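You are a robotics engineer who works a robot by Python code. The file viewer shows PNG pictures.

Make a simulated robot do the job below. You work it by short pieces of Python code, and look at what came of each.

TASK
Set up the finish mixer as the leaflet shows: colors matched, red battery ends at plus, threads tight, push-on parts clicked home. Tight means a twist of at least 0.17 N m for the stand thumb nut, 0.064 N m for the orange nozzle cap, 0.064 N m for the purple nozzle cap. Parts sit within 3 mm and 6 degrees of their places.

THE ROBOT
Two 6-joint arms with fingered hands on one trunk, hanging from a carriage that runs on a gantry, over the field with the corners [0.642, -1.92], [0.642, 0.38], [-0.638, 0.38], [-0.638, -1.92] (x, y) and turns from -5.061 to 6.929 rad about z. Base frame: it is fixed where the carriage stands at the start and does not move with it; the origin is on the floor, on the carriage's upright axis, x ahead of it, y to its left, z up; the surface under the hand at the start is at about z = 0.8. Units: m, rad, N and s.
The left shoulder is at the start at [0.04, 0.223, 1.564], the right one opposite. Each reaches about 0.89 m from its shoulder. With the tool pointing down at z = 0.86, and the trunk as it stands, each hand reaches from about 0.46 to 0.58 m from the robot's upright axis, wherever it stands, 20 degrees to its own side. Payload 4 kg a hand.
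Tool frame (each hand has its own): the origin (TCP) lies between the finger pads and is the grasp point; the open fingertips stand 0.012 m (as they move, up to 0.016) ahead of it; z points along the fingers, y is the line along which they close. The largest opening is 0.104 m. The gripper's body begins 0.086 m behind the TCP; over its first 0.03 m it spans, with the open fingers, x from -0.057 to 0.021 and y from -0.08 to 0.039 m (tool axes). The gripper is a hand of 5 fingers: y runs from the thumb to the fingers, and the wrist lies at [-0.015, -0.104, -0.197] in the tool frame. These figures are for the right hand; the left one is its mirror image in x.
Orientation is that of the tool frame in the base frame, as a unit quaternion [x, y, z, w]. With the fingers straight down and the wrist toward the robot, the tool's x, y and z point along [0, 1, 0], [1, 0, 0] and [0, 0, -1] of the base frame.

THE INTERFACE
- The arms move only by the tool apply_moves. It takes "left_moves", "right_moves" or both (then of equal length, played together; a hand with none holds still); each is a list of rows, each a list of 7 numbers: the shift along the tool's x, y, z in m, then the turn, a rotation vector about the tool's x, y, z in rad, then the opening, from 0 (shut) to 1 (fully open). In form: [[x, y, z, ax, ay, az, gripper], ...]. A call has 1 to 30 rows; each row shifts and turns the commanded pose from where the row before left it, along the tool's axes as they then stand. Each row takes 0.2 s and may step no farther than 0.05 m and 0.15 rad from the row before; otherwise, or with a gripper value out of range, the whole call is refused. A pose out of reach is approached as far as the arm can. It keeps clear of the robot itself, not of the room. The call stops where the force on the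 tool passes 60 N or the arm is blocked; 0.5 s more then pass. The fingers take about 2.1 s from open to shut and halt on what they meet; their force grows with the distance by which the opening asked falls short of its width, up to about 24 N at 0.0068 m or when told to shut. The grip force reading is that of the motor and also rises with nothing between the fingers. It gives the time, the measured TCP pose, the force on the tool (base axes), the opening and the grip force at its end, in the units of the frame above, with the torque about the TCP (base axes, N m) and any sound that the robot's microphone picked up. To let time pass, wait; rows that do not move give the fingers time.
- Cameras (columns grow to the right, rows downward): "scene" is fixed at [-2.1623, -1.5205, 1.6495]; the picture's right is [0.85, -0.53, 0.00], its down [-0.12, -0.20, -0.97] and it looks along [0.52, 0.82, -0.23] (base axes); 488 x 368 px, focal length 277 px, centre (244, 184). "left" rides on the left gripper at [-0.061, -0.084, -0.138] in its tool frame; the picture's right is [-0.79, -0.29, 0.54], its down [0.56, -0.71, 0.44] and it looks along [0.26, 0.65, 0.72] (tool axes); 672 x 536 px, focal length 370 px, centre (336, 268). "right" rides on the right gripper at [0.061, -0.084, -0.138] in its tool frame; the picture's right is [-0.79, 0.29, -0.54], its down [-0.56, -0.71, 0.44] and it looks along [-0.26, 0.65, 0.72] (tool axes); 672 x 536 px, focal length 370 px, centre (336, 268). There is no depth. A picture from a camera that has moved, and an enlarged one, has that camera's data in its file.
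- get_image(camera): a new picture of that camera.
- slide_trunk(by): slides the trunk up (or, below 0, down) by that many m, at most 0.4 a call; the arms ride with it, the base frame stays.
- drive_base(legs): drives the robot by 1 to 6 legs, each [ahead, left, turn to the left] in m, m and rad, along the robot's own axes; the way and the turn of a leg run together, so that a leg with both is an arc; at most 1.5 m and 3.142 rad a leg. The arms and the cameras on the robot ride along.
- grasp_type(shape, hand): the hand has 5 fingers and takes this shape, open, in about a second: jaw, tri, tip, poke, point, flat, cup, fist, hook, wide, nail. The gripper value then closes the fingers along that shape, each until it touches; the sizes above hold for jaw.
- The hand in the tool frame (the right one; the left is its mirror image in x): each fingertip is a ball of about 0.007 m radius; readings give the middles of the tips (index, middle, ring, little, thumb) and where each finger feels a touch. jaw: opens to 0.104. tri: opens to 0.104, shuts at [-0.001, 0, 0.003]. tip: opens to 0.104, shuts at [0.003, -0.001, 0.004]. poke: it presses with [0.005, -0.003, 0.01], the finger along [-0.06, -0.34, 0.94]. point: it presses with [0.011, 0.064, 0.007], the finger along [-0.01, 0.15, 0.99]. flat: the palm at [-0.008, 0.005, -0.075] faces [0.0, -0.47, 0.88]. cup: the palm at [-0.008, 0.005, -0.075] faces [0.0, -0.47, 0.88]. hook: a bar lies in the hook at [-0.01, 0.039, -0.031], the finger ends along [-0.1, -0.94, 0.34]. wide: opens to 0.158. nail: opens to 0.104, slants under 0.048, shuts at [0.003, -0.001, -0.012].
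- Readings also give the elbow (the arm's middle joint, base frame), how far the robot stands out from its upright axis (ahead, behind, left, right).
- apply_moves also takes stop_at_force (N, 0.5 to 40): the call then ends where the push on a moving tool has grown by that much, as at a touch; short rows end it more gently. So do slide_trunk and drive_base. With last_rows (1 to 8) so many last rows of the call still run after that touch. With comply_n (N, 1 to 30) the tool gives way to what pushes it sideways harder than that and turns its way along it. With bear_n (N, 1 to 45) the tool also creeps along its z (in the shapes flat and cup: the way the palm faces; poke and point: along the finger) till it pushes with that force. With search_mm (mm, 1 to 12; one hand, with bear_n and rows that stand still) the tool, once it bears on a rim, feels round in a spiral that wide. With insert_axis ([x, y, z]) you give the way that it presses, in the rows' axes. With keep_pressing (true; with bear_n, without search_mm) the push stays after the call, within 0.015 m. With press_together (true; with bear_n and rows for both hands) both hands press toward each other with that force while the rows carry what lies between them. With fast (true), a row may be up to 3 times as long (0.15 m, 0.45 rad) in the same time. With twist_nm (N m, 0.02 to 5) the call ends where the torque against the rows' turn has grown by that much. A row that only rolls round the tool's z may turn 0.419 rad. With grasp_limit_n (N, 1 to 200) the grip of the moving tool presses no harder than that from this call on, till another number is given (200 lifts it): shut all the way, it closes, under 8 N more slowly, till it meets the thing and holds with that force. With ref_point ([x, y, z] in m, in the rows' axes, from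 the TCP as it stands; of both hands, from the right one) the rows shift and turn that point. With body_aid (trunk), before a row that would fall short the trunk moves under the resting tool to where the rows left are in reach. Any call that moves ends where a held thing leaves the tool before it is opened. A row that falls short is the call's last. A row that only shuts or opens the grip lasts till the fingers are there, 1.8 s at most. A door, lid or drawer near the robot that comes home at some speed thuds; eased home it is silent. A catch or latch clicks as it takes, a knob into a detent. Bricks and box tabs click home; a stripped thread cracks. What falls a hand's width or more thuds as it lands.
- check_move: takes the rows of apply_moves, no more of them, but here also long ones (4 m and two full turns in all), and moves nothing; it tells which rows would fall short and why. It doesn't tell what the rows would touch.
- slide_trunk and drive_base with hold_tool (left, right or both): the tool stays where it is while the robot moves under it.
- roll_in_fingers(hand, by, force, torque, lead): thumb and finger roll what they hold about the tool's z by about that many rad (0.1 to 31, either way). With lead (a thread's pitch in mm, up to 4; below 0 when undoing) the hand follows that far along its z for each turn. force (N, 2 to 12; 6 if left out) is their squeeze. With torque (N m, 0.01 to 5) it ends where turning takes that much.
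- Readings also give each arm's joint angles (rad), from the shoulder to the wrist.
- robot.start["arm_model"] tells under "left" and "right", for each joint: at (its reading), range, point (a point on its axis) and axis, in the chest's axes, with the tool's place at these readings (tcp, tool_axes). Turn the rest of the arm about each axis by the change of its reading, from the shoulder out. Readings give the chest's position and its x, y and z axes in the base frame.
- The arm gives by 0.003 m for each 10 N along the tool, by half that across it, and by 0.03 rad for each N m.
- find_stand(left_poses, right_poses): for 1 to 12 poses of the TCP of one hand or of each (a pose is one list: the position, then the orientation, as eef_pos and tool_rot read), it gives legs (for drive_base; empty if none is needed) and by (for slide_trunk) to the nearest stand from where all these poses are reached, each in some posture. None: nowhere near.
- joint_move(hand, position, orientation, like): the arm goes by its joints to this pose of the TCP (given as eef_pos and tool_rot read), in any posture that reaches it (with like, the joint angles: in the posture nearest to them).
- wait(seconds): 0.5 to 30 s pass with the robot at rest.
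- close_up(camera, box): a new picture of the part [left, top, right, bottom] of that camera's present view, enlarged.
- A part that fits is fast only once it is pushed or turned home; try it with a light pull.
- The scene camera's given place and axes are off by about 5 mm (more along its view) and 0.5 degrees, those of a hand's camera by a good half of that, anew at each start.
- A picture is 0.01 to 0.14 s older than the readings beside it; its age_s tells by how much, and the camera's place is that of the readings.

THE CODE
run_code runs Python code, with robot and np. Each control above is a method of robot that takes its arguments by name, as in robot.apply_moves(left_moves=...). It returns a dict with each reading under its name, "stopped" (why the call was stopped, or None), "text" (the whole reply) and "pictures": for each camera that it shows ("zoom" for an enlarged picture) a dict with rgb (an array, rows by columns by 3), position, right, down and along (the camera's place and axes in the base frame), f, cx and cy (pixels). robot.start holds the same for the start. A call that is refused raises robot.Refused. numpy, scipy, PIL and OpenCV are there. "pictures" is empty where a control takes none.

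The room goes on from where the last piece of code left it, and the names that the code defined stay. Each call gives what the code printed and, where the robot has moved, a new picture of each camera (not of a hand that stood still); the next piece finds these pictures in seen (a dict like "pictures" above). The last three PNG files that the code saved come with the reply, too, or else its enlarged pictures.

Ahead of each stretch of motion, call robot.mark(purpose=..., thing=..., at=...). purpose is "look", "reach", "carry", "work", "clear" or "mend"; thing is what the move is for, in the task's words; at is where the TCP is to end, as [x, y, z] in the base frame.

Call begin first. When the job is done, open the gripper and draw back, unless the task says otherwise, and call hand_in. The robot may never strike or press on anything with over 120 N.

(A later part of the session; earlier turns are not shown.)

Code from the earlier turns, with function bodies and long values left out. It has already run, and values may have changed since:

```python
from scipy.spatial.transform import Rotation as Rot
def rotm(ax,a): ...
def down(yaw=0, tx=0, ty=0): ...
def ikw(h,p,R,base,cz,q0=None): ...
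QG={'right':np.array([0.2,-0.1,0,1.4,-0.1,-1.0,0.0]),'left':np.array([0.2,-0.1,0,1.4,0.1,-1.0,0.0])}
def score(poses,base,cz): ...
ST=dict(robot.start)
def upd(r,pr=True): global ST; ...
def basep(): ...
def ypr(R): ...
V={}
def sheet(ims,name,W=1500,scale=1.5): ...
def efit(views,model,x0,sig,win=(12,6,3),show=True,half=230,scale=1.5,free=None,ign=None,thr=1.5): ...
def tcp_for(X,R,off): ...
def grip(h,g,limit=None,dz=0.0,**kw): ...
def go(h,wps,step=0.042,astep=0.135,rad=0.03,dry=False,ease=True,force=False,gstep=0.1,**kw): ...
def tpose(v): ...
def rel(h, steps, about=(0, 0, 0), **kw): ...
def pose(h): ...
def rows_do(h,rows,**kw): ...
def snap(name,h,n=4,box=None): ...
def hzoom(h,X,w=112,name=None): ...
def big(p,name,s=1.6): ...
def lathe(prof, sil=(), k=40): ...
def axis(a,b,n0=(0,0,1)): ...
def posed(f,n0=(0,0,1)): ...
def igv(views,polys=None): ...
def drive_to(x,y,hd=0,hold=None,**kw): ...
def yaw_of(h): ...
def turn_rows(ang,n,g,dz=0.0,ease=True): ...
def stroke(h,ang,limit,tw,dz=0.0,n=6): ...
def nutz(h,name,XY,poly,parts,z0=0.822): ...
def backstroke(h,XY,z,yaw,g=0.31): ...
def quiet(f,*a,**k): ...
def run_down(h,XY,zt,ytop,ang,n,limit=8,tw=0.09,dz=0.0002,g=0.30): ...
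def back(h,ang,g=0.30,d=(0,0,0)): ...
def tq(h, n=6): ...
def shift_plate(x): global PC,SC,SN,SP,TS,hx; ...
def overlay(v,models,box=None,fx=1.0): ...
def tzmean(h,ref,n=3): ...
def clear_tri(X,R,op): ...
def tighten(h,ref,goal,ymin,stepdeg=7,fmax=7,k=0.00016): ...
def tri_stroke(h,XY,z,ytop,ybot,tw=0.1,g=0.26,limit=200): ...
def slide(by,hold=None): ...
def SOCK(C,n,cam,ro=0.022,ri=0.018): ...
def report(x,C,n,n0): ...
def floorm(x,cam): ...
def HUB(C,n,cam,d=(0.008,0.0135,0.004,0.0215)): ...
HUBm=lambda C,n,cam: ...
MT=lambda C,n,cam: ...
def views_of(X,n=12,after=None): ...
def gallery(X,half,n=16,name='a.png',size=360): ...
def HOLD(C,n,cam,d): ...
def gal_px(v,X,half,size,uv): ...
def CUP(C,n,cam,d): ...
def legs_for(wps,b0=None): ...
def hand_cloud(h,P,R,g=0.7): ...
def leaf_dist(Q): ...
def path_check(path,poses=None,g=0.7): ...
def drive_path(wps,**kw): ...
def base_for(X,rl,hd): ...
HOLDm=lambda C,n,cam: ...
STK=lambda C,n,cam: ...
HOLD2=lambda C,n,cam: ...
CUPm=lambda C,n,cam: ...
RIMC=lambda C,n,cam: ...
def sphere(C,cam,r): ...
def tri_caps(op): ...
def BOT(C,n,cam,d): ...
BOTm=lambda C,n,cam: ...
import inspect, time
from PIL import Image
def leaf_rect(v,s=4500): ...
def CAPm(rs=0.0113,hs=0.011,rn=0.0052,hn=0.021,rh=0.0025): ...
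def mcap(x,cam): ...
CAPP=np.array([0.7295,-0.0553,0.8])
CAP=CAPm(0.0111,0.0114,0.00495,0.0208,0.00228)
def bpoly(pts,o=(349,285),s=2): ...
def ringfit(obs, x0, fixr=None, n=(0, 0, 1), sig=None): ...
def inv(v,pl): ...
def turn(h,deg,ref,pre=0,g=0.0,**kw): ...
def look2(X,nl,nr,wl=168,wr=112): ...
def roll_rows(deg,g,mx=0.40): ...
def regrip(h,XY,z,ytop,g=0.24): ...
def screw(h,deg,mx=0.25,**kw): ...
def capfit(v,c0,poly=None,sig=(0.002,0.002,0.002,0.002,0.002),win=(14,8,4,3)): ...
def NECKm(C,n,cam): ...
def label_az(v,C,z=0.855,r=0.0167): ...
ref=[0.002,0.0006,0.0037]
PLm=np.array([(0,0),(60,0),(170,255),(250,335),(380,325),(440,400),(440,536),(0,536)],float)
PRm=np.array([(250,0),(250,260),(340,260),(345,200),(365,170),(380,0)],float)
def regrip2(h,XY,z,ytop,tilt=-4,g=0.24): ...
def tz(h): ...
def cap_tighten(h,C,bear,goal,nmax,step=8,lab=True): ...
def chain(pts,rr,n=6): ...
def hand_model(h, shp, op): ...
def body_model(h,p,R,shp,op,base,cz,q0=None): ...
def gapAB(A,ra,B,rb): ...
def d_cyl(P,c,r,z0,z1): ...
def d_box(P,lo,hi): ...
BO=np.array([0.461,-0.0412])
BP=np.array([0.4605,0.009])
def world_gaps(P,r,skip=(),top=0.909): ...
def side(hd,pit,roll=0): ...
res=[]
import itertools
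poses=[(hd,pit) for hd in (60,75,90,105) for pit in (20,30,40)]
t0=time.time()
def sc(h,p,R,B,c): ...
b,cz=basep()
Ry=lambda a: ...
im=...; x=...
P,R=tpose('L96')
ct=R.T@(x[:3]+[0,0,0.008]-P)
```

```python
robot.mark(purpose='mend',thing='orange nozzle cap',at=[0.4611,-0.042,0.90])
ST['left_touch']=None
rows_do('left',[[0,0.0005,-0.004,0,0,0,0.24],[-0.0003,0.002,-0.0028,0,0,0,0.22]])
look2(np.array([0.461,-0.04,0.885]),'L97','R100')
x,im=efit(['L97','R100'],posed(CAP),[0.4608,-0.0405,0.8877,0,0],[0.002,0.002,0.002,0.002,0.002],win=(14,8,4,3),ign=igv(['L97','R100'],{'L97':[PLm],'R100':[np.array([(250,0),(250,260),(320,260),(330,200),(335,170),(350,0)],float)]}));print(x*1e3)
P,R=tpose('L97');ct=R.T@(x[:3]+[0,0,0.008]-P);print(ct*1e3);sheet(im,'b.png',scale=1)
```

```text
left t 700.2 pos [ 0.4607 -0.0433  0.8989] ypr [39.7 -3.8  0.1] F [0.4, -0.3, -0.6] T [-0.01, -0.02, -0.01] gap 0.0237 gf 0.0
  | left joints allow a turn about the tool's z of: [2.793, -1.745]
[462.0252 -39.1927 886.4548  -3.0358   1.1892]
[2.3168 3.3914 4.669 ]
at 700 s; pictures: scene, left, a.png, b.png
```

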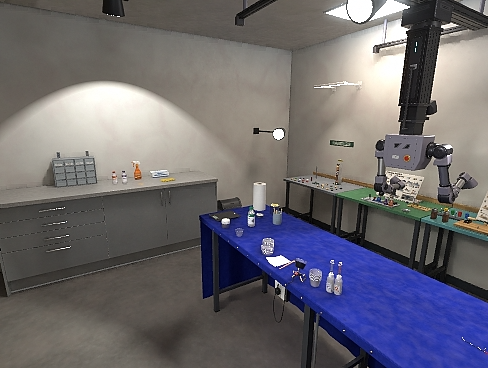

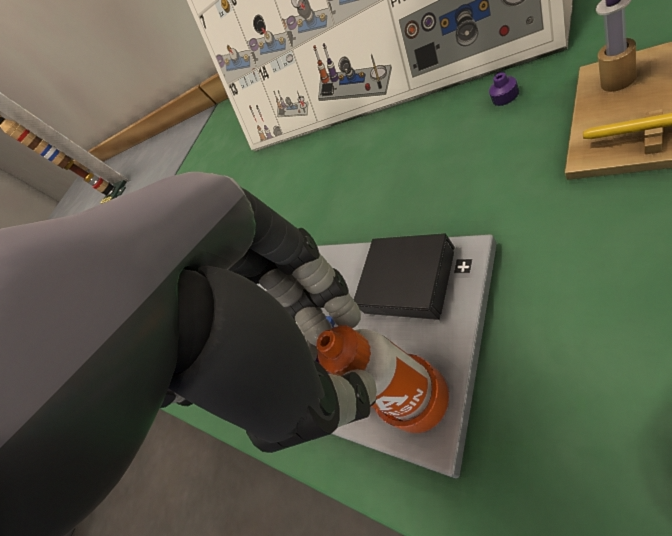

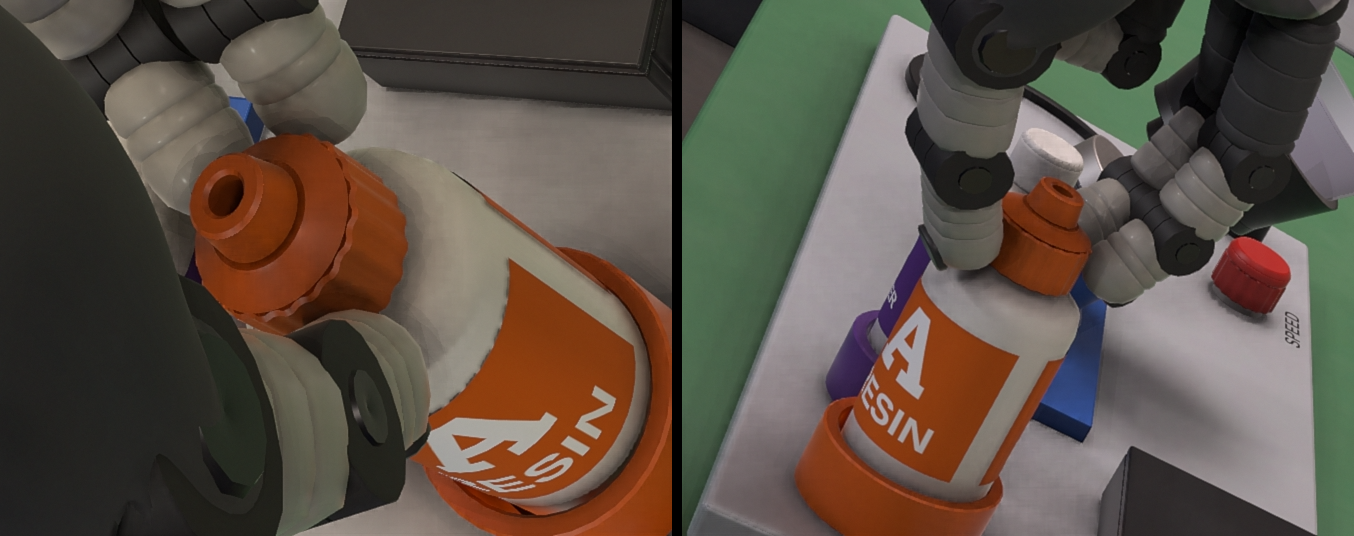

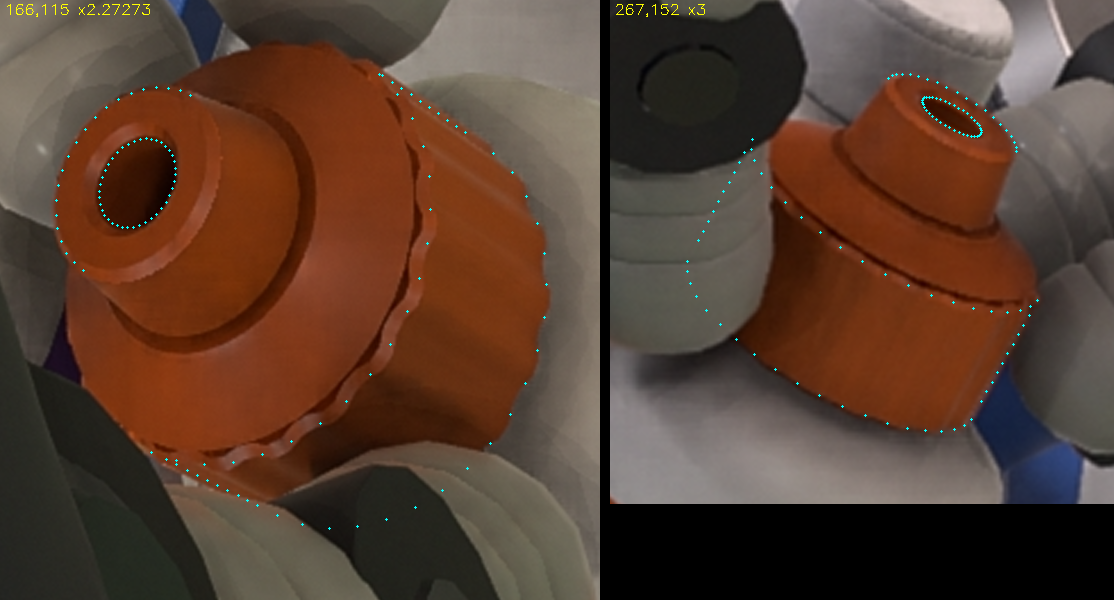

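```python
robot.mark(purpose='work',thing='orange nozzle cap',at=[0.471,-0.042,0.90])
rows_do('left',[[0.0002,0.002,0.0013,0,0,0,0.18]]+[[0,0,0,0,0,0,0.0]]*2,grasp_limit_n=200)
def lean(h,C,deg,n,**kw):
    p,R=pose(h);piv=np.array([C[0]+0.0167,C[1],0.8228]);rv=R.T@np.array([0,np.radians(deg)/n,0]);ST[h+'_touch']=None
    return rows_do(h,[[0,0,0,*map(float,rv),0.0]]*n,ref_point=list(map(float,R.T@(piv-p))),**kw)
R_up=pose('left')[1];P_up=pose('left')[0]
r=lean('left',(0.4615,-0.0402),11,11,stop_at_force=2.5)
print('lean',np.degrees(Rot.from_matrix(pose('left')[1]@R_up.T).as_rotvec()),pose('left')[0]-P_up)
look2(np.array([0.466,-0.04,0.87]),'L98','R101',wr=134)
```

```text
left t 701.7 pos [ 0.4618 -0.042   0.8976] ypr [39.7 -3.7  0.2] F [-0.1, -0.3, 0.0] T [-0.02, 0.01, 0.02] gap 0.0155 gf 17.0
  | left_mean force: [-0.11, 0.23, 0.09]
  | left_touch: [[-0.0051, 0.0127, 0.0029], [0.0068, 0.0112, 0.003], -, -, [0.0011, -0.0084, 0.0022]]
  | right_mean force: [-0.17, 0.16, 0.21]
  | left joints allow a turn about the tool's z of: [2.793, -1.745]
left t 703.6 pos [ 0.4682 -0.0426  0.897 ] ypr [39.9  0.9  4.3] F [-2.1, 0.2, -0.9] T [0.01, 0.02, -0.04] gap 0.0149 gf 22.8
  STOPPED: stopped in row 7 (left hand): the force on the tool changed by as much as was asked; the commanded pose now lies on the row's line, as far along as the tool got
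  | left_touch: [[-0.0047, 0.011, 0.0041], [0.0067, 0.011, 0.0026], -, -, [0.0, -0.0074, 0.0022]]
  | left joints allow a turn about the tool's z of: [2.618, -1.571]
  | stopped in row 7 (left hand): the force on the tool changed by as much as was asked; the commanded pose now lies on the row's line, as far along as the tool got
lean [0.1795 6.1492 0.3162] [ 0.0064 -0.0006 -0.0006]
at 704 s; pictures: scene, left, a.png
```

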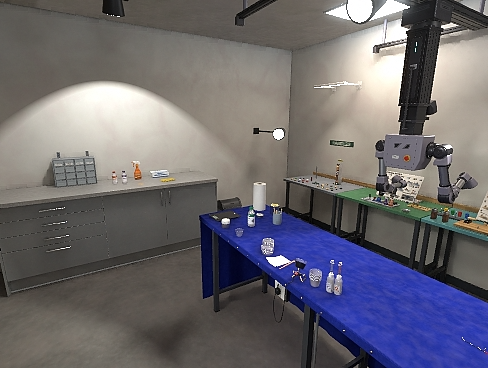

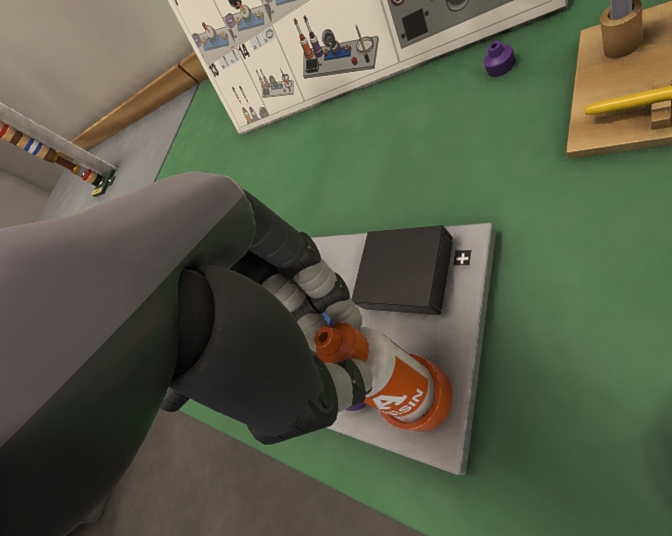

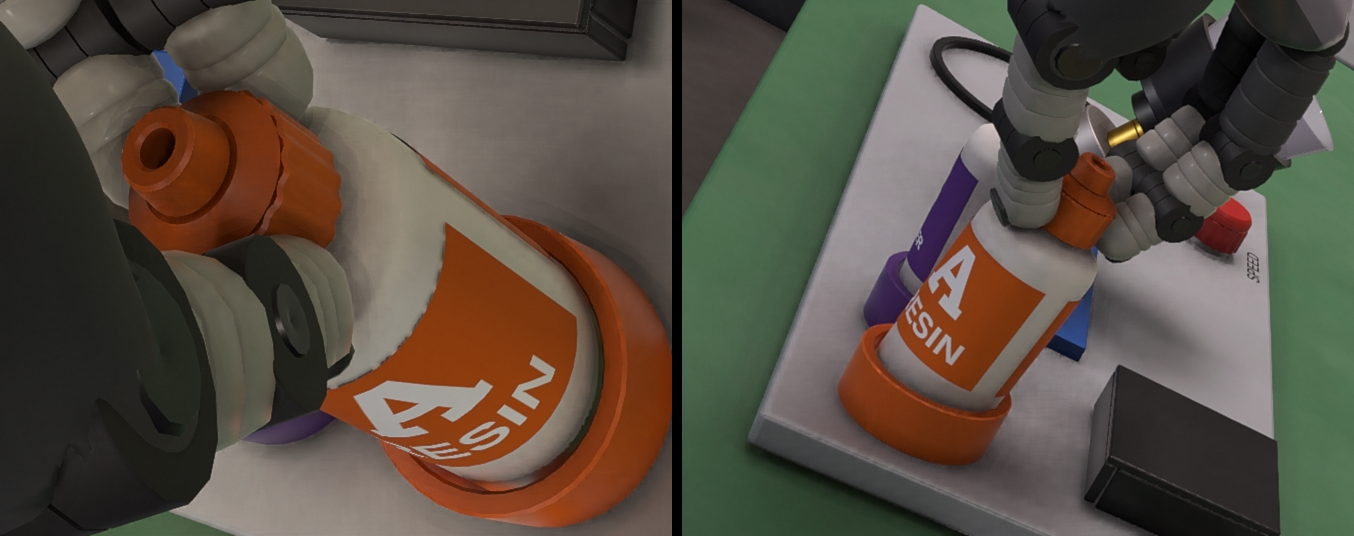

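```python
def BOTs(C,n,cam): return lathe([(0.0605,0.0168,'front')],[(0.021,0.0167,0.062,0.0167)],k=60)(C,n,cam)
x,im=efit(['L98','R101'],posed(BOTs),[0.4605,-0.0405,0.815,0.0,0.0],[0.002,0.002,0.002,0.1,0.1],win=(20,12,6,3));nb=axis(x[3],x[4],(0,0,1));print(x,nb)
sheet(im,'b.png',scale=1)
print(axis(0.1,0,(0,0,1)),axis(0,0.1,(0,0,1)))
```

```text
[ 0.4637 -0.0404  0.8147 -0.035   0.0222] [-0.0349  0.0222  0.9991]
[0.0995 0.     0.995 ] [0.     0.0995 0.995 ]
at 704 s; pictures: b.png
```

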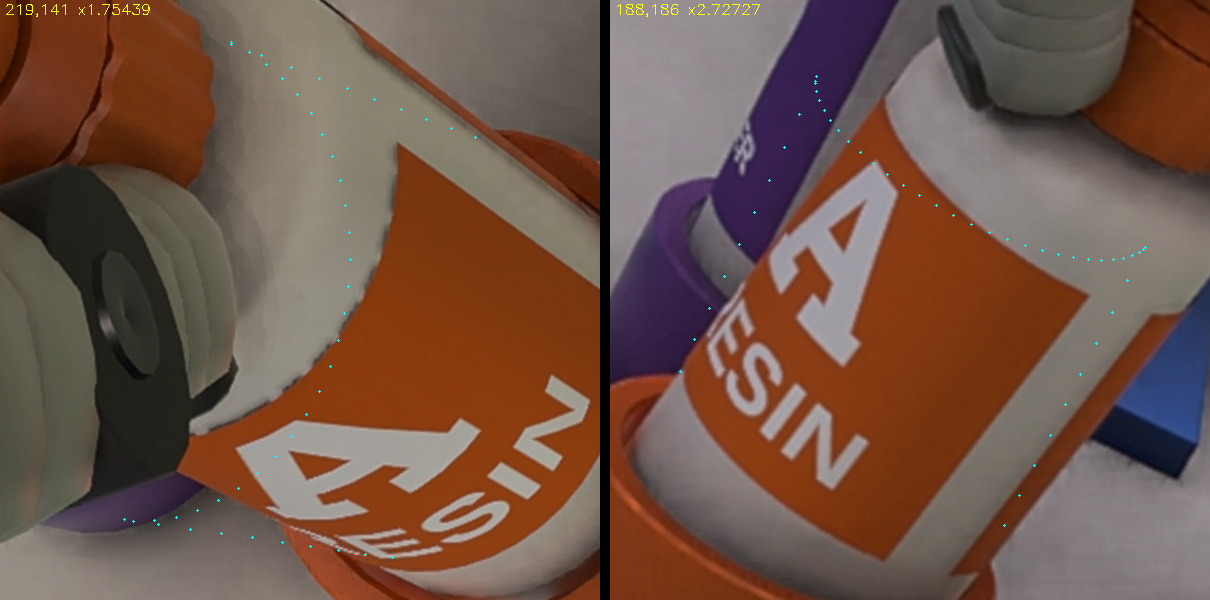

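```python
x,im=efit(['L98','R101'],posed(BOTs),[0.4598,-0.0405,0.8155,0.105,0.0],[0.002,0.002,0.002,0.03,0.03],win=(14,8,5,3));nb=axis(x[3],x[4],(0,0,1));print(x,nb,np.degrees(np.arccos(nb[2])))
sheet(im,'b.png',scale=1)
```

```text
[ 0.4596 -0.0423  0.8151  0.1294  0.023 ] [0.1283 0.0228 0.9915] 7.486514198139466
at 704 s; pictures: b.png
```

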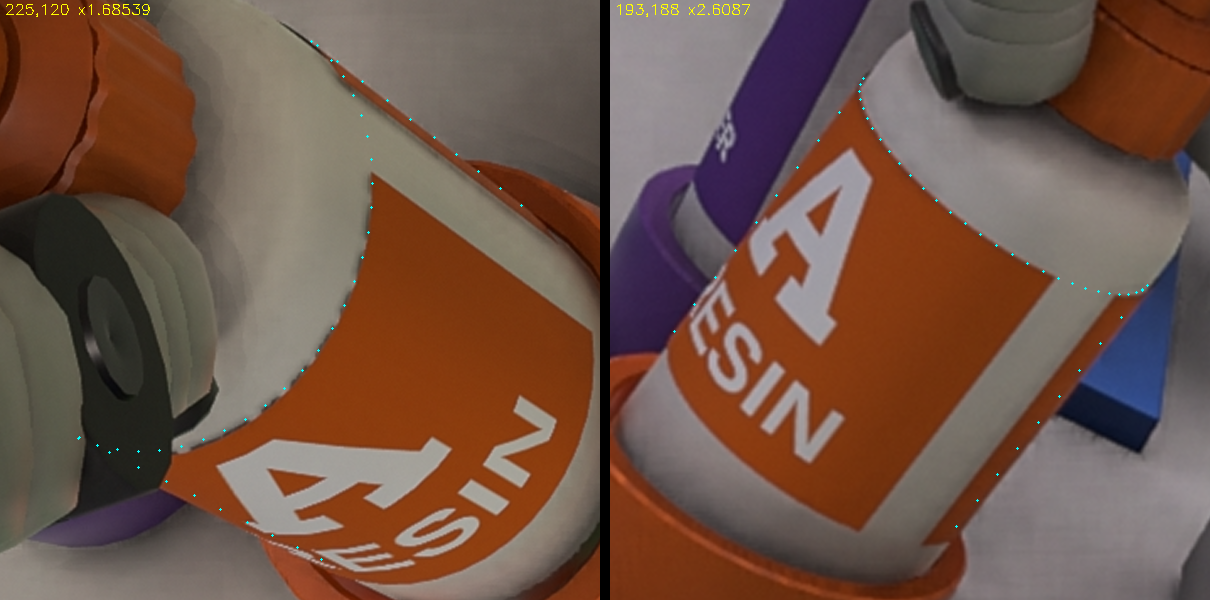

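```python
def tn(h,n):
    R=pose(h)[1];F=np.array(ST[h+'_ft_force']);return float((np.array(ST[h+'_wrist_torque'])-np.cross(R@np.array(ref),F))@n)
def wedge_turn(h,C0,n,goal,nmax,step=8,side=3.5,ymin=-95):
    log=[];n=np.array(n)/np.linalg.norm(n)
    for i in range(nmax):
        if yaw_of(h)<ymin: break
        R=pose(h)[1];st=step if (not log or log[-1]<goal*0.7) else step*0.7
        F=np.array(ST[h+'_ft_force']);sh=R.T@np.clip((F-[-side,0,1.0])*0.00022,-0.0006,0.0006)
        rv=R.T@(-n*np.radians(st)/2);ST[h+'_touch']=None
        r=quiet(rows_do,h,[[*map(float,sh/2),*map(float,rv),0.0]]*2,ref_point=ref)
        log.append(tn(h,n));C=np.array(C0)+n[:2]*0.054
        hzoom('right',np.array([C[0],C[1],0.87]),112,'Rt');az=label_az('Rt',C,0.868)
        print('yaw %.1f z %.4f Tn %.3f'%(yaw_of(h),pose(h)[0][2],log[-1]),'T',ST[h+'_wrist_torque'],'F',ST[h+'_ft_force'],'touchz',[t and t[2] for t in (ST[h+'_touch'] or [])],az,r['stopped'] or '',[l for l in r['text'].split('\n') if 'heard' in l])
        if r['stopped'] or np.mean(log[-2:])>=goal or log[-1]>goal+0.03 or np.linalg.norm(ST[h+'_ft_force'][:2])>6.5: break
    Image.fromarray(V['Rt']['rgb']).save('a.png');return log
nb=np.array([0.125,0.01,0.992])
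hzoom('right',np.array([0.466,-0.041,0.87]),112,'Rt');print(label_az('Rt',(0.4596+0.125*0.054,-0.0408),0.868))
log=wedge_turn('left',(0.4596,-0.0413),nb,0.10,5)
```

```text
[-160.2 -147.2 -143.5 -130.5  -65.5  -36. ]
yaw 32.1 z 0.8976 Tn 0.108 T [0.04, 0.04, 0.11] F [-3.1, 1.7, 1.5] touchz [0.0023, 0.0028, None, None, 0.0033] [-158.5 -146.2 -142.  -129.5  -64.5  -33. ]  []
at 704 s; pictures: scene, left, a.png
```

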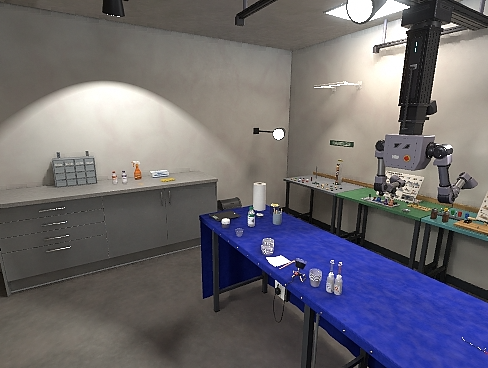

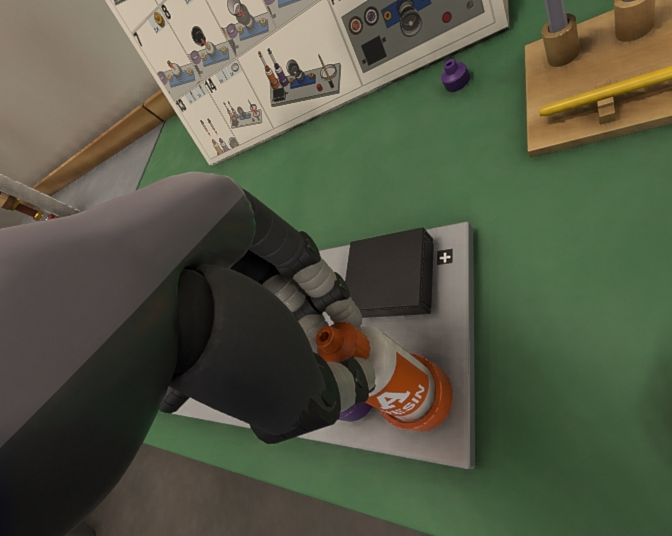

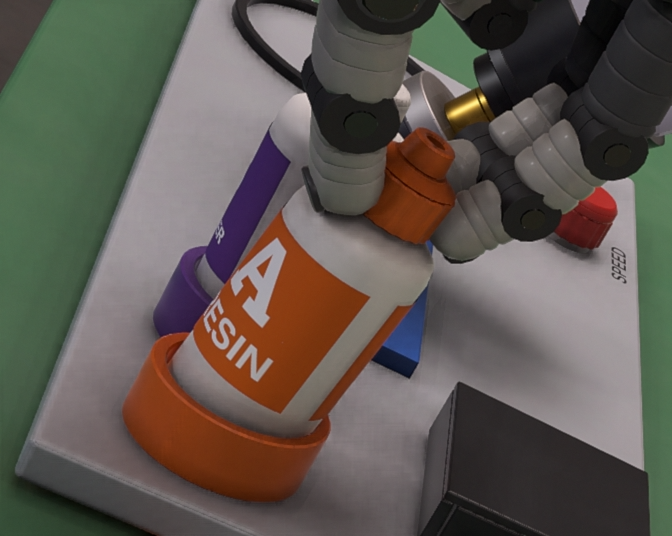

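```python
def tnmean(h,n,k=4):
    n=np.array(n)/np.linalg.norm(n);o=[]
    for i in range(k): upd(robot.wait(seconds=0.5),False);o.append(tn(h,n))
    print(np.round(o,3),round(np.mean(o),3),ST[h+'_mean force'],ST.get(h+'_touch'));return np.mean(o)
m=tnmean('left',nb,3)
```

```text
[0.094 0.112 0.091] 0.099 [-2.68, 1.48, 0.86] [[-0.004, 0.0108, 0.0026], [0.0072, 0.0108, 0.003], None, None, [0.0007, -0.0084, 0.003]]
at 706 s; pictures: scene
```

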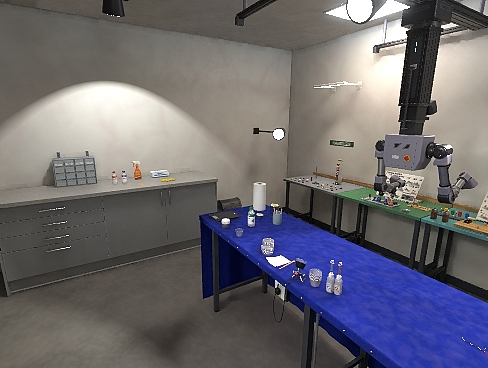

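```python
p,R=pose('left');X=p+R@np.array(ref);print(X)
R1=down(yaw_of('left'),-3.7);X1=np.array([0.4612,-0.0408,0.8945])
robot.mark(purpose='carry',thing='orange bottle',at=[0.461,-0.042,0.898])
go('left',[(tcp_for(X1,R1,ref),R1,0.0)],step=0.003,astep=0.035)
robot.mark(purpose='clear',thing='orange nozzle cap',at=[0.461,-0.042,0.935])
ST['left_touch']=None
grip('left',0.26);print(ST['left_touch'])
look2(np.array([0.461,-0.04,0.87]),'L99','R102',wr=134)
```

```text
[ 0.4664 -0.0398  0.894 ]
left t 707.3 pos [ 0.4638 -0.0436  0.8977] ypr [31.9 -3.2  0.2] F [-0.7, -0.1, -0.5] T [0.0, 0.02, 0.01] gap 0.0154 gf 16.8
  | left_touch: [[-0.004, 0.0109, 0.0031], [0.0068, 0.0108, 0.0031], -, -, [0.0016, -0.0079, 0.0029]]
  | left joints allow a turn about the tool's z of: [2.618, -1.92]
left t 708.7 pos [ 0.4637 -0.0435  0.8977] ypr [31.9 -3.2  0.2] F [-0.8, -0.5, -0.6] T [0.02, 0.05, -0.01] gap 0.0258 gf 0.1
  | left_mean force: [-0.33, 0.08, -0.09]
  | right_mean force: [-0.02, 0.06, -0.26]
  | left joints allow a turn about the tool's z of: [2.618, -1.92]
  tips [-0.0068, 0.0187, 0.004] [0.0101, 0.02, 0.0032] [0.003, -0.0186, 0.0021]
None
at 709 s; pictures: scene, left, a.png
```

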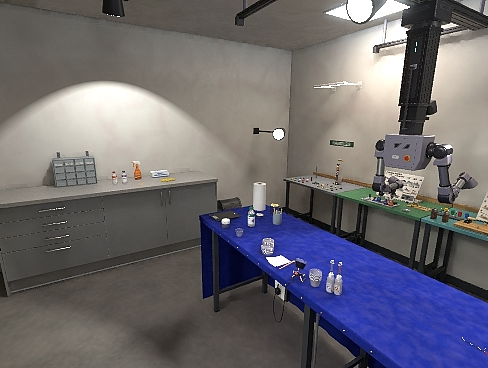

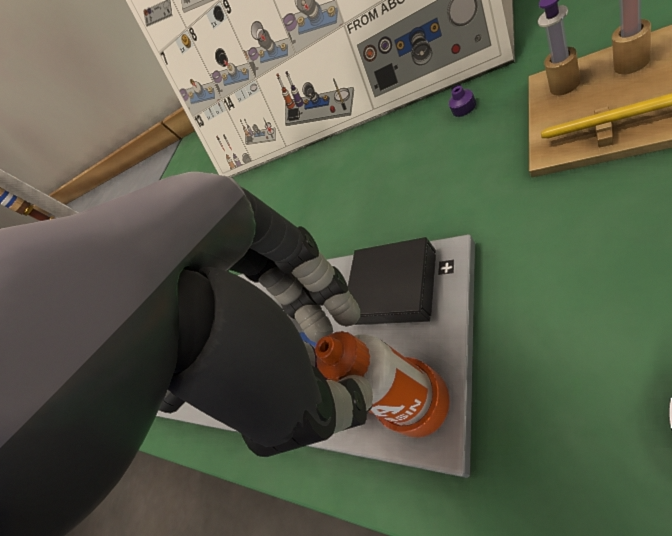

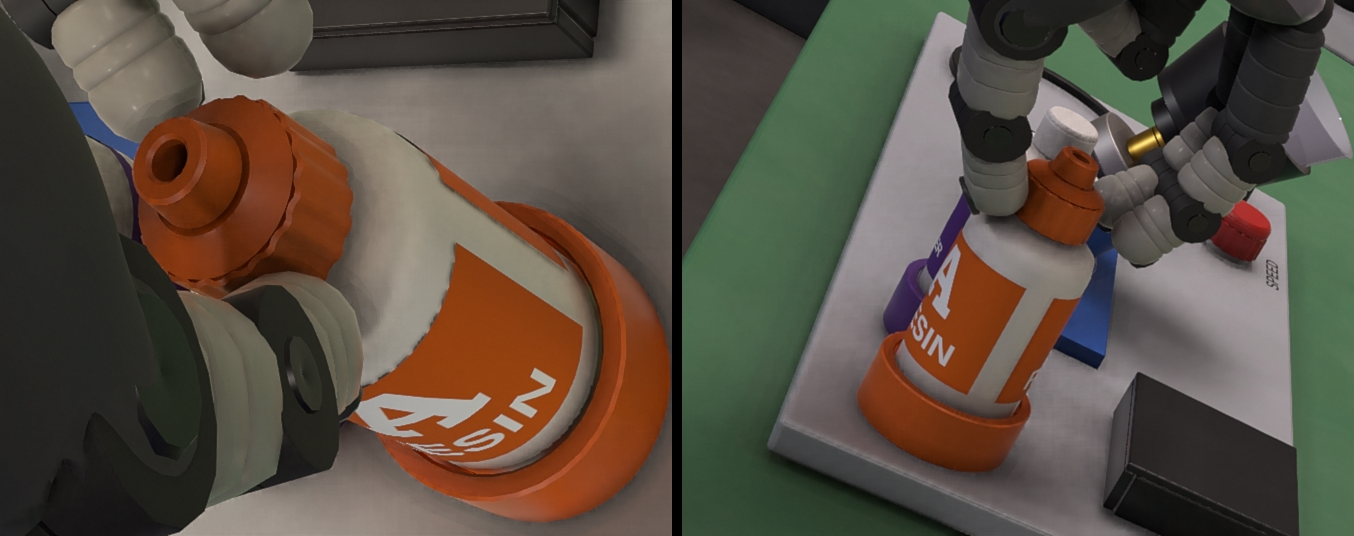

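```python
b,cz=basep();p,_=pose('left');rl=p[:2]-np.array(b[:2]);print(rl)
Bp=(CAPP[0]-rl[0],CAPP[1]-rl[1],0.0)
for y in (70,80,90,100,110):
    R=down(y,-1);A,ra,s,q=body_model('left',tcp_for([CAPP[0],CAPP[1],0.809],R,ref),R,'tri',0.018,Bp,cz)
    w=world_gaps(A,ra,skip=('table',));k=min(w,key=w.get);ld=min(leaf_dist(a[None])-r_ for a,r_ in zip(A,ra))
    print(y,round(s,3),k,round(w[k],3),'leaf',round(ld,3))
Bq=(BP[0]-rl[0],BP[1]-rl[1],0.0)
for y in range(130,-80,-10):
    R=down(y,-2);A,ra,s,q=body_model('left',tcp_for([BP[0],BP[1],0.894],R,ref),R,'tri',0.0125,Bq,cz)
    w=world_gaps(A,ra,skip=('botP','capP'));k=min(w,key=w.get);print(y,round(s,3),k,round(w[k],4),end=' | ')
```

```text
[0.4251 0.3067]
70 0.059 syr 0.008 leaf 0.01
80 0.049 syr 0.008 leaf 0.013
90 0.046 syr 0.012 leaf 0.017
100 0.047 syr 0.019 leaf 0.017
110 0.054 syr 0.027 leaf 0.001
130 0.031 botO 0.0145 | 120 0.039 capO 0.0099 | 110 0.023 capO 0.0058 | 100 0.011 capO 0.0028 | 90 0.005 capO 0.0014 | 80 0.005 capO 0.0017 | 70 0.012 capO 0.0037 | 60 0.027 capO 0.0072 | 50 0.051 capO 0.0114 | 40 0.084 botO 0.0149 | 30 0.12 botO 0.0183 | 20 0.124 cup 0.0193 | 10 0.128 cup 0.0164 | 0 0.128 cup 0.0139 | -10 0.125 cup 0.0151 | -20 0.12 cup 0.0162 | -30 0.117 capO 0.014 | -40 0.117 capO 0.0096 | -50 0.119 capO 0.0058 | -60 0.125 capO 0.0033 | -70 0.128 capO 0.0025 |
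at 709 s; pictures: none, as the robot has not moved
```

```python
for xr in (0.36,0.39,0.42,0.45,0.48):
  for yr in (0.27,0.30,0.33,0.36):
    s=[score([('left',tcp_for([xr,yr,0.897],down(y,0),ref),down(y,0))],(0,0,0),cz)[0] for y in range(-50,131,15)]
    s2=score([('left',tcp_for([xr,yr,0.809],down(100,-1),ref),down(100,-1))],(0,0,0),cz)[0]
    print(xr,yr,np.round(min(s),3),np.round(s[-6:],3),round(s2,3))
```

```text
0.36 0.27 -0.123 [-0.101 -0.121 -0.123 -0.109 -0.082 -0.046] -0.051
0.36 0.3 -0.038 [-0.001 -0.03  -0.038 -0.029 -0.006  0.012] 0.012
0.36 0.33 0.01 [0.102 0.065 0.05  0.053 0.071 0.01 ] 0.077
0.36 0.36 0.01 [0.125 0.132 0.14  0.137 0.081 0.01 ] 0.132
0.39 0.27 -0.1 [-0.079 -0.098 -0.1   -0.087 -0.062 -0.029] -0.036
0.39 0.3 -0.021 [ 0.013 -0.013 -0.021 -0.013  0.008  0.017] 0.023
0.39 0.33 0.017 [0.109 0.075 0.061 0.063 0.08  0.017] 0.084
0.39 0.36 0.02 [0.128 0.135 0.143 0.141 0.086 0.02 ] 0.124
0.42 0.27 -0.078 [-0.059 -0.077 -0.078 -0.067 -0.044 -0.014] -0.023
0.42 0.3 -0.005 [ 0.027  0.002 -0.005  0.002  0.021  0.027] 0.033
0.42 0.33 0.029 [0.115 0.084 0.07  0.073 0.088 0.029] 0.09
0.42 0.36 0.034 [0.131 0.137 0.144 0.144 0.096 0.034] 0.114
0.45 0.27 -0.058 [-0.039 -0.056 -0.058 -0.048 -0.027  0.017] -0.009
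0.45 0.3 0.01 [0.04  0.017 0.01  0.016 0.033 0.041] 0.043
0.45 0.33 0.046 [0.121 0.092 0.08  0.081 0.095 0.046] 0.097
0.45 0.36 0.053 [0.132 0.138 0.14  0.135 0.109 0.053] 0.1
0.48 0.27 -0.04 [-0.021 -0.037 -0.04  -0.031  0.012  0.059] 0.021
0.48 0.3 0.023 [0.052 0.03  0.023 0.029 0.067 0.063] 0.067
0.48 0.33 0.07 [0.127 0.1   0.088 0.089 0.11  0.07 ] 0.082
0.48 0.36 0.078 [0.132 0.135 0.133 0.123 0.11  0.078] 0.082
at 709 s; pictures: none, as the robot has not moved
```

```python
p,R=pose('left')
R1=down(95,-1)
robot.mark(purpose='clear',thing='orange nozzle cap',at=[0.465,-0.025,0.94])
go('left',[(p+[0,0,0.032],R,0.26),(np.array([p[0]+0.005,p[1]+0.022,0.945]),R1,0.36)],rad=0.012)
robot.mark(purpose='reach',thing='purple nozzle cap',at=[0.7295,-0.0557,0.8128])
drive_to(CAPP[0]-0.45,CAPP[1]-0.35,0)
snap('L100','left')
x,im=efit(['L100'],posed(CAP),[*CAPP,0,0],[0.002,0.002,0.0002,0.001,0.001],win=(10,6,3));print(x*1e3);xp=x
big(V['L100'],'a.png',0.5);sheet(im,'b.png',scale=1)
```

```text
left t 711.4 pos [ 0.4685 -0.0217  0.9453] ypr [95.1 -1.1 -0.3] F [1.2, -0.1, 0.1] T [0.01, -0.02, -0.01] gap 0.0368 gf 0.0
  | left joints allow a turn about the tool's z of: [3.491, -0.524]
base [ 0.283  -0.4035  0.0025] 1.4268 None L [ 0.7094 -0.0723  0.946 ] R [ 0.7534 -0.5226  1.0308]
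[729.6364 -56.2075 799.622   -0.0568  -1.0891]
at 713 s; pictures: scene, right, left, a.png, b.png
```

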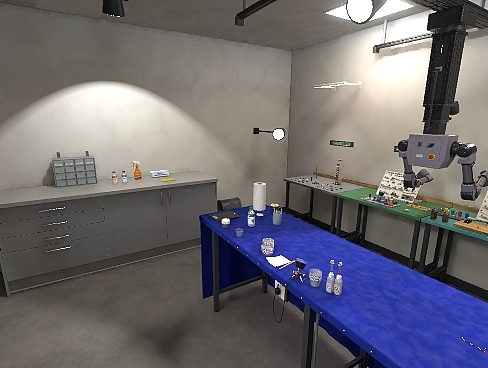

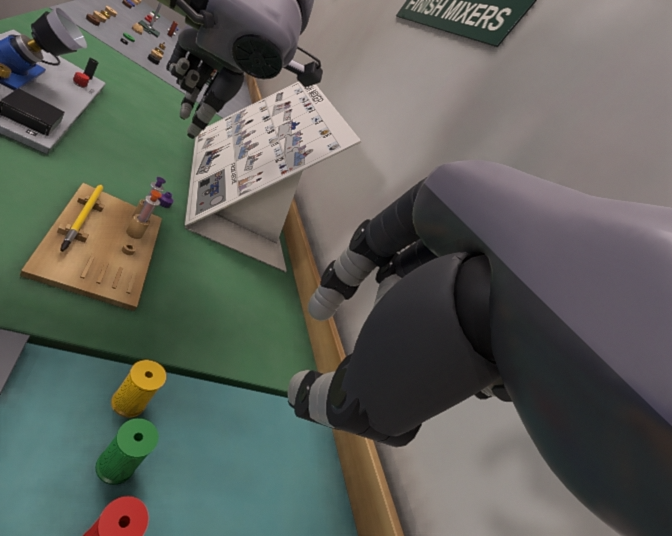

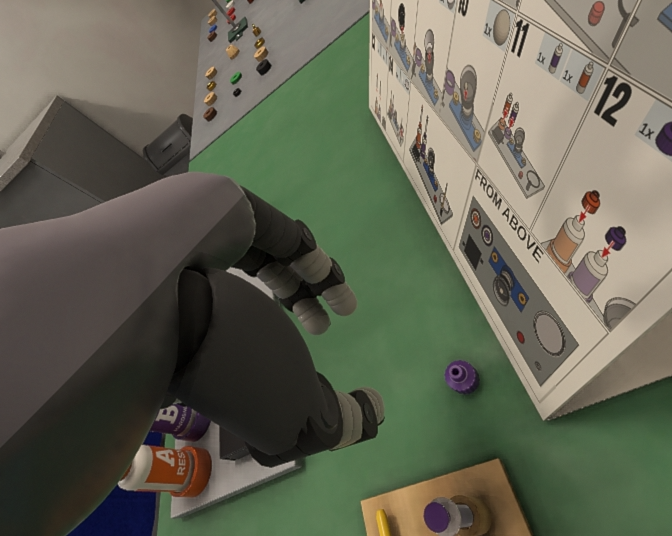

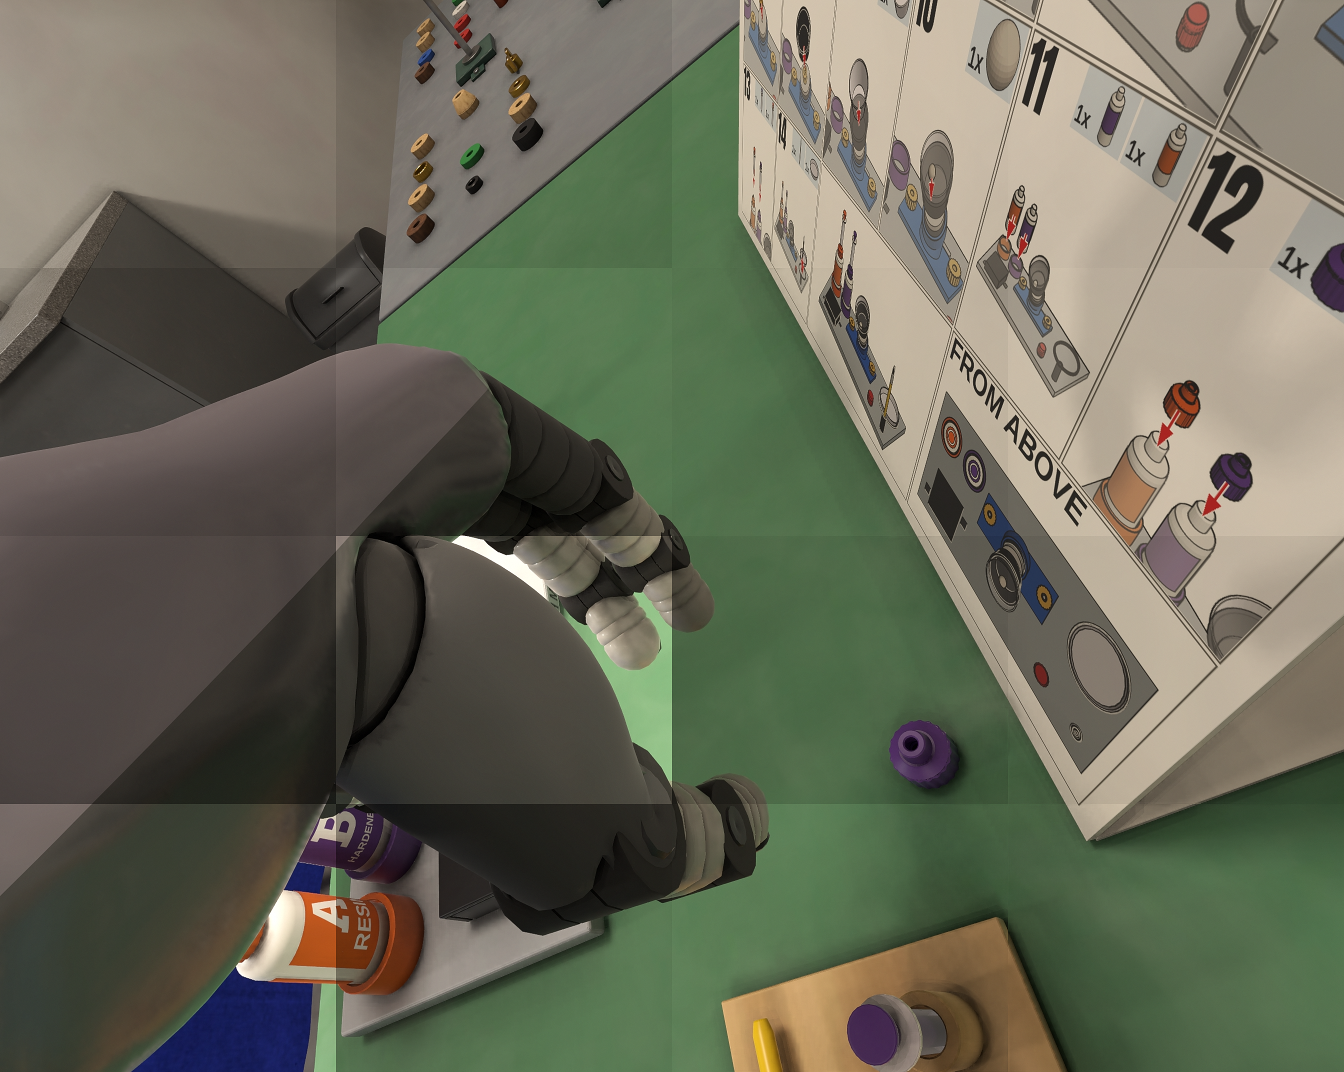

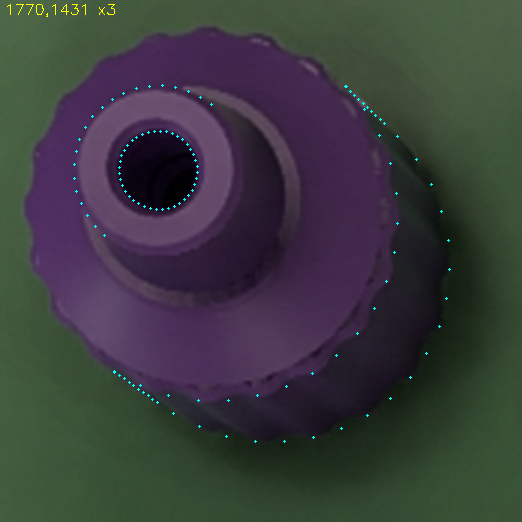

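```python
R1=down(95,-1);C=np.array([0.7296,-0.0560]);ref=[0.002,0.0002,0.0037]
go('left',[(tcp_for([*C,0.905],R1,ref),R1,0.36),(tcp_for([*C,0.816],R1,ref),R1,0.35)],rad=0.03)
hzoom('left',CAPP+[0,0,0.01],168,'L101');hzoom('right',CAPP+[0,-0.02,0.06],224,'R103');sheet([V['L101']['rgb'],V['R103']['rgb']],'a.png',scale=1)
x,im=efit(['L101'],posed(CAP),[*C,0.8,0,0],[0.002,0.002,0.001,0.001,0.001],win=(14,8,4,3));P,R=tpose('L101');print(x*1e3,R.T@(x[:3]+[0,0,0.009]-P)*1e3)
```

```text
left t 714.9 pos [ 0.7317 -0.056   0.8189] ypr [95.  -0.9  0. ] F [0.1, 0.1, -0.3] T [-0.01, 0.01, -0.02] gap 0.0368 gf 0.0
  | left joints allow a turn about the tool's z of: [3.84, -1.222]
[730.019  -56.3763 800.5854   0.0436  -0.5879] [ 1.6669 -0.3923  9.3047]
at 715 s; pictures: scene, left, a.png
```

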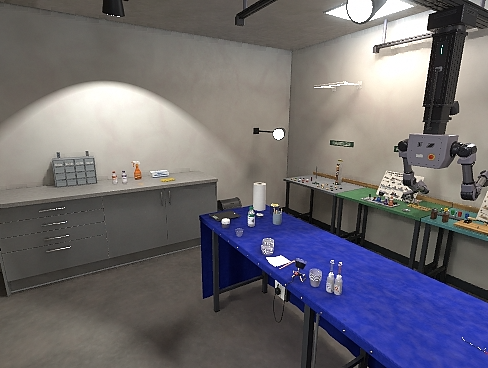

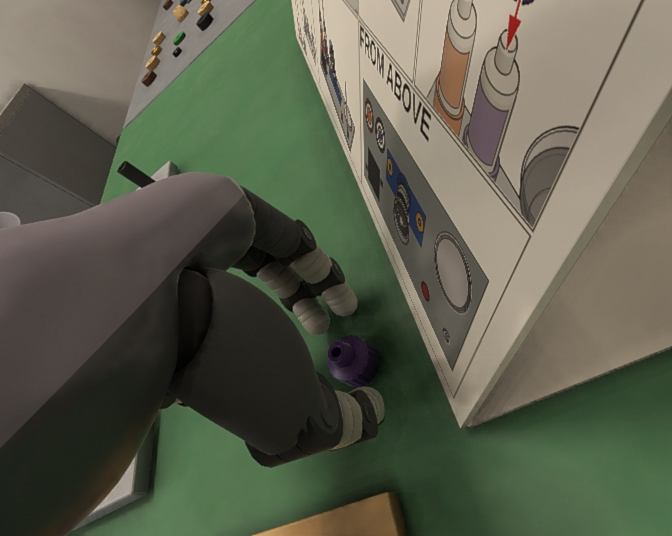

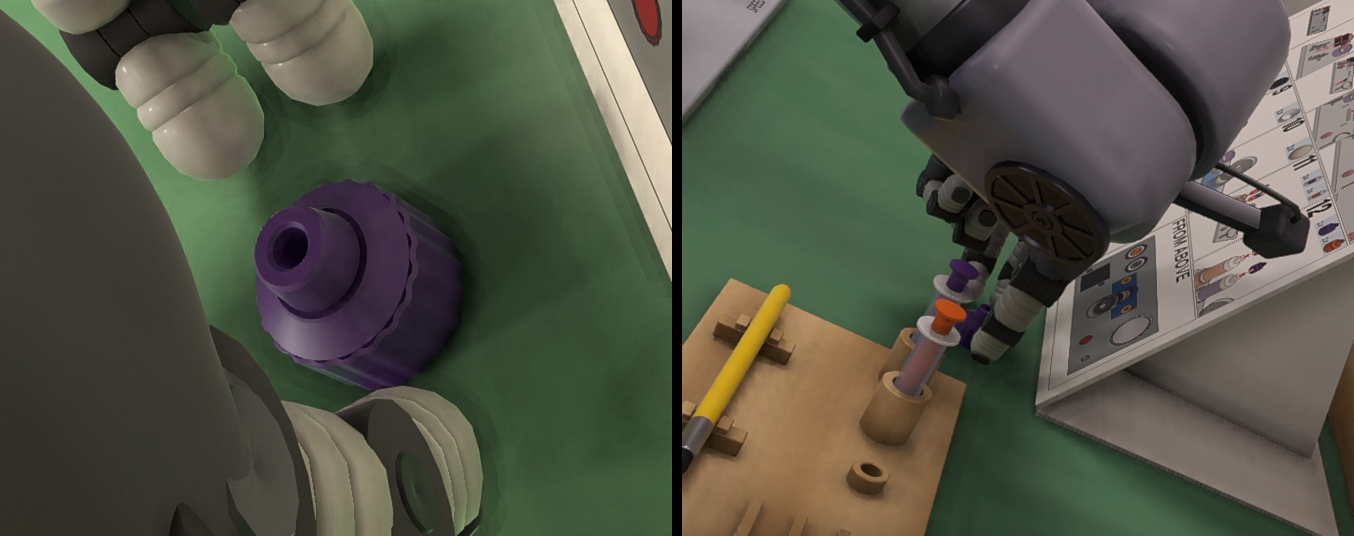

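```python
r=rel('left',[((0,-0.0003,-0.0072),)],step=0.0017,ease=False,stop_at_force=2.0)
ST['left_touch']=None
rows_do('left',[[0,0,0,0,0,0,0.0]]*3,grasp_limit_n=8)
print(ST['left_fingertips'])
hzoom('left',CAPP+[0,0,0.01],168,'L102');sheet([V['L102']['rgb'],V['L82']['rgb']],'a.png',scale=1)
```

```text
left t 716.2 pos [ 0.7316 -0.0564  0.8126] ypr [95.  -0.9  0. ] F [0.0, 1.3, -0.9] T [0.01, 0.04, -0.01] gap 0.0368 gf 0.0
  | left joints allow a turn about the tool's z of: [3.665, -1.047]
left t 718.1 pos [ 0.7315 -0.0564  0.8131] ypr [95.  -0.9  0. ] F [0.5, -0.5, -0.1] T [0.01, 0.01, 0.02] gap 0.0157 gf 5.5
  | left_mean force: [-0.06, -0.01, 0.29]
  | left_touch: [[-0.0029, 0.0075, 0.0036], [0.0071, 0.0072, 0.0043], -, -, [-0.0001, -0.0136, 0.004]]
  | right_mean force: [0.25, 0.11, 0.0]
  | left joints allow a turn about the tool's z of: [3.665, -1.047]
[[-0.0077, 0.0118, 0.004], [0.0104, 0.0109, 0.0041], [0.0253, -0.0077, -0.0611], [0.0416, -0.01, -0.0664], [0.0004, -0.0186, 0.0032]]
at 718 s; pictures: scene, left, a.png
```

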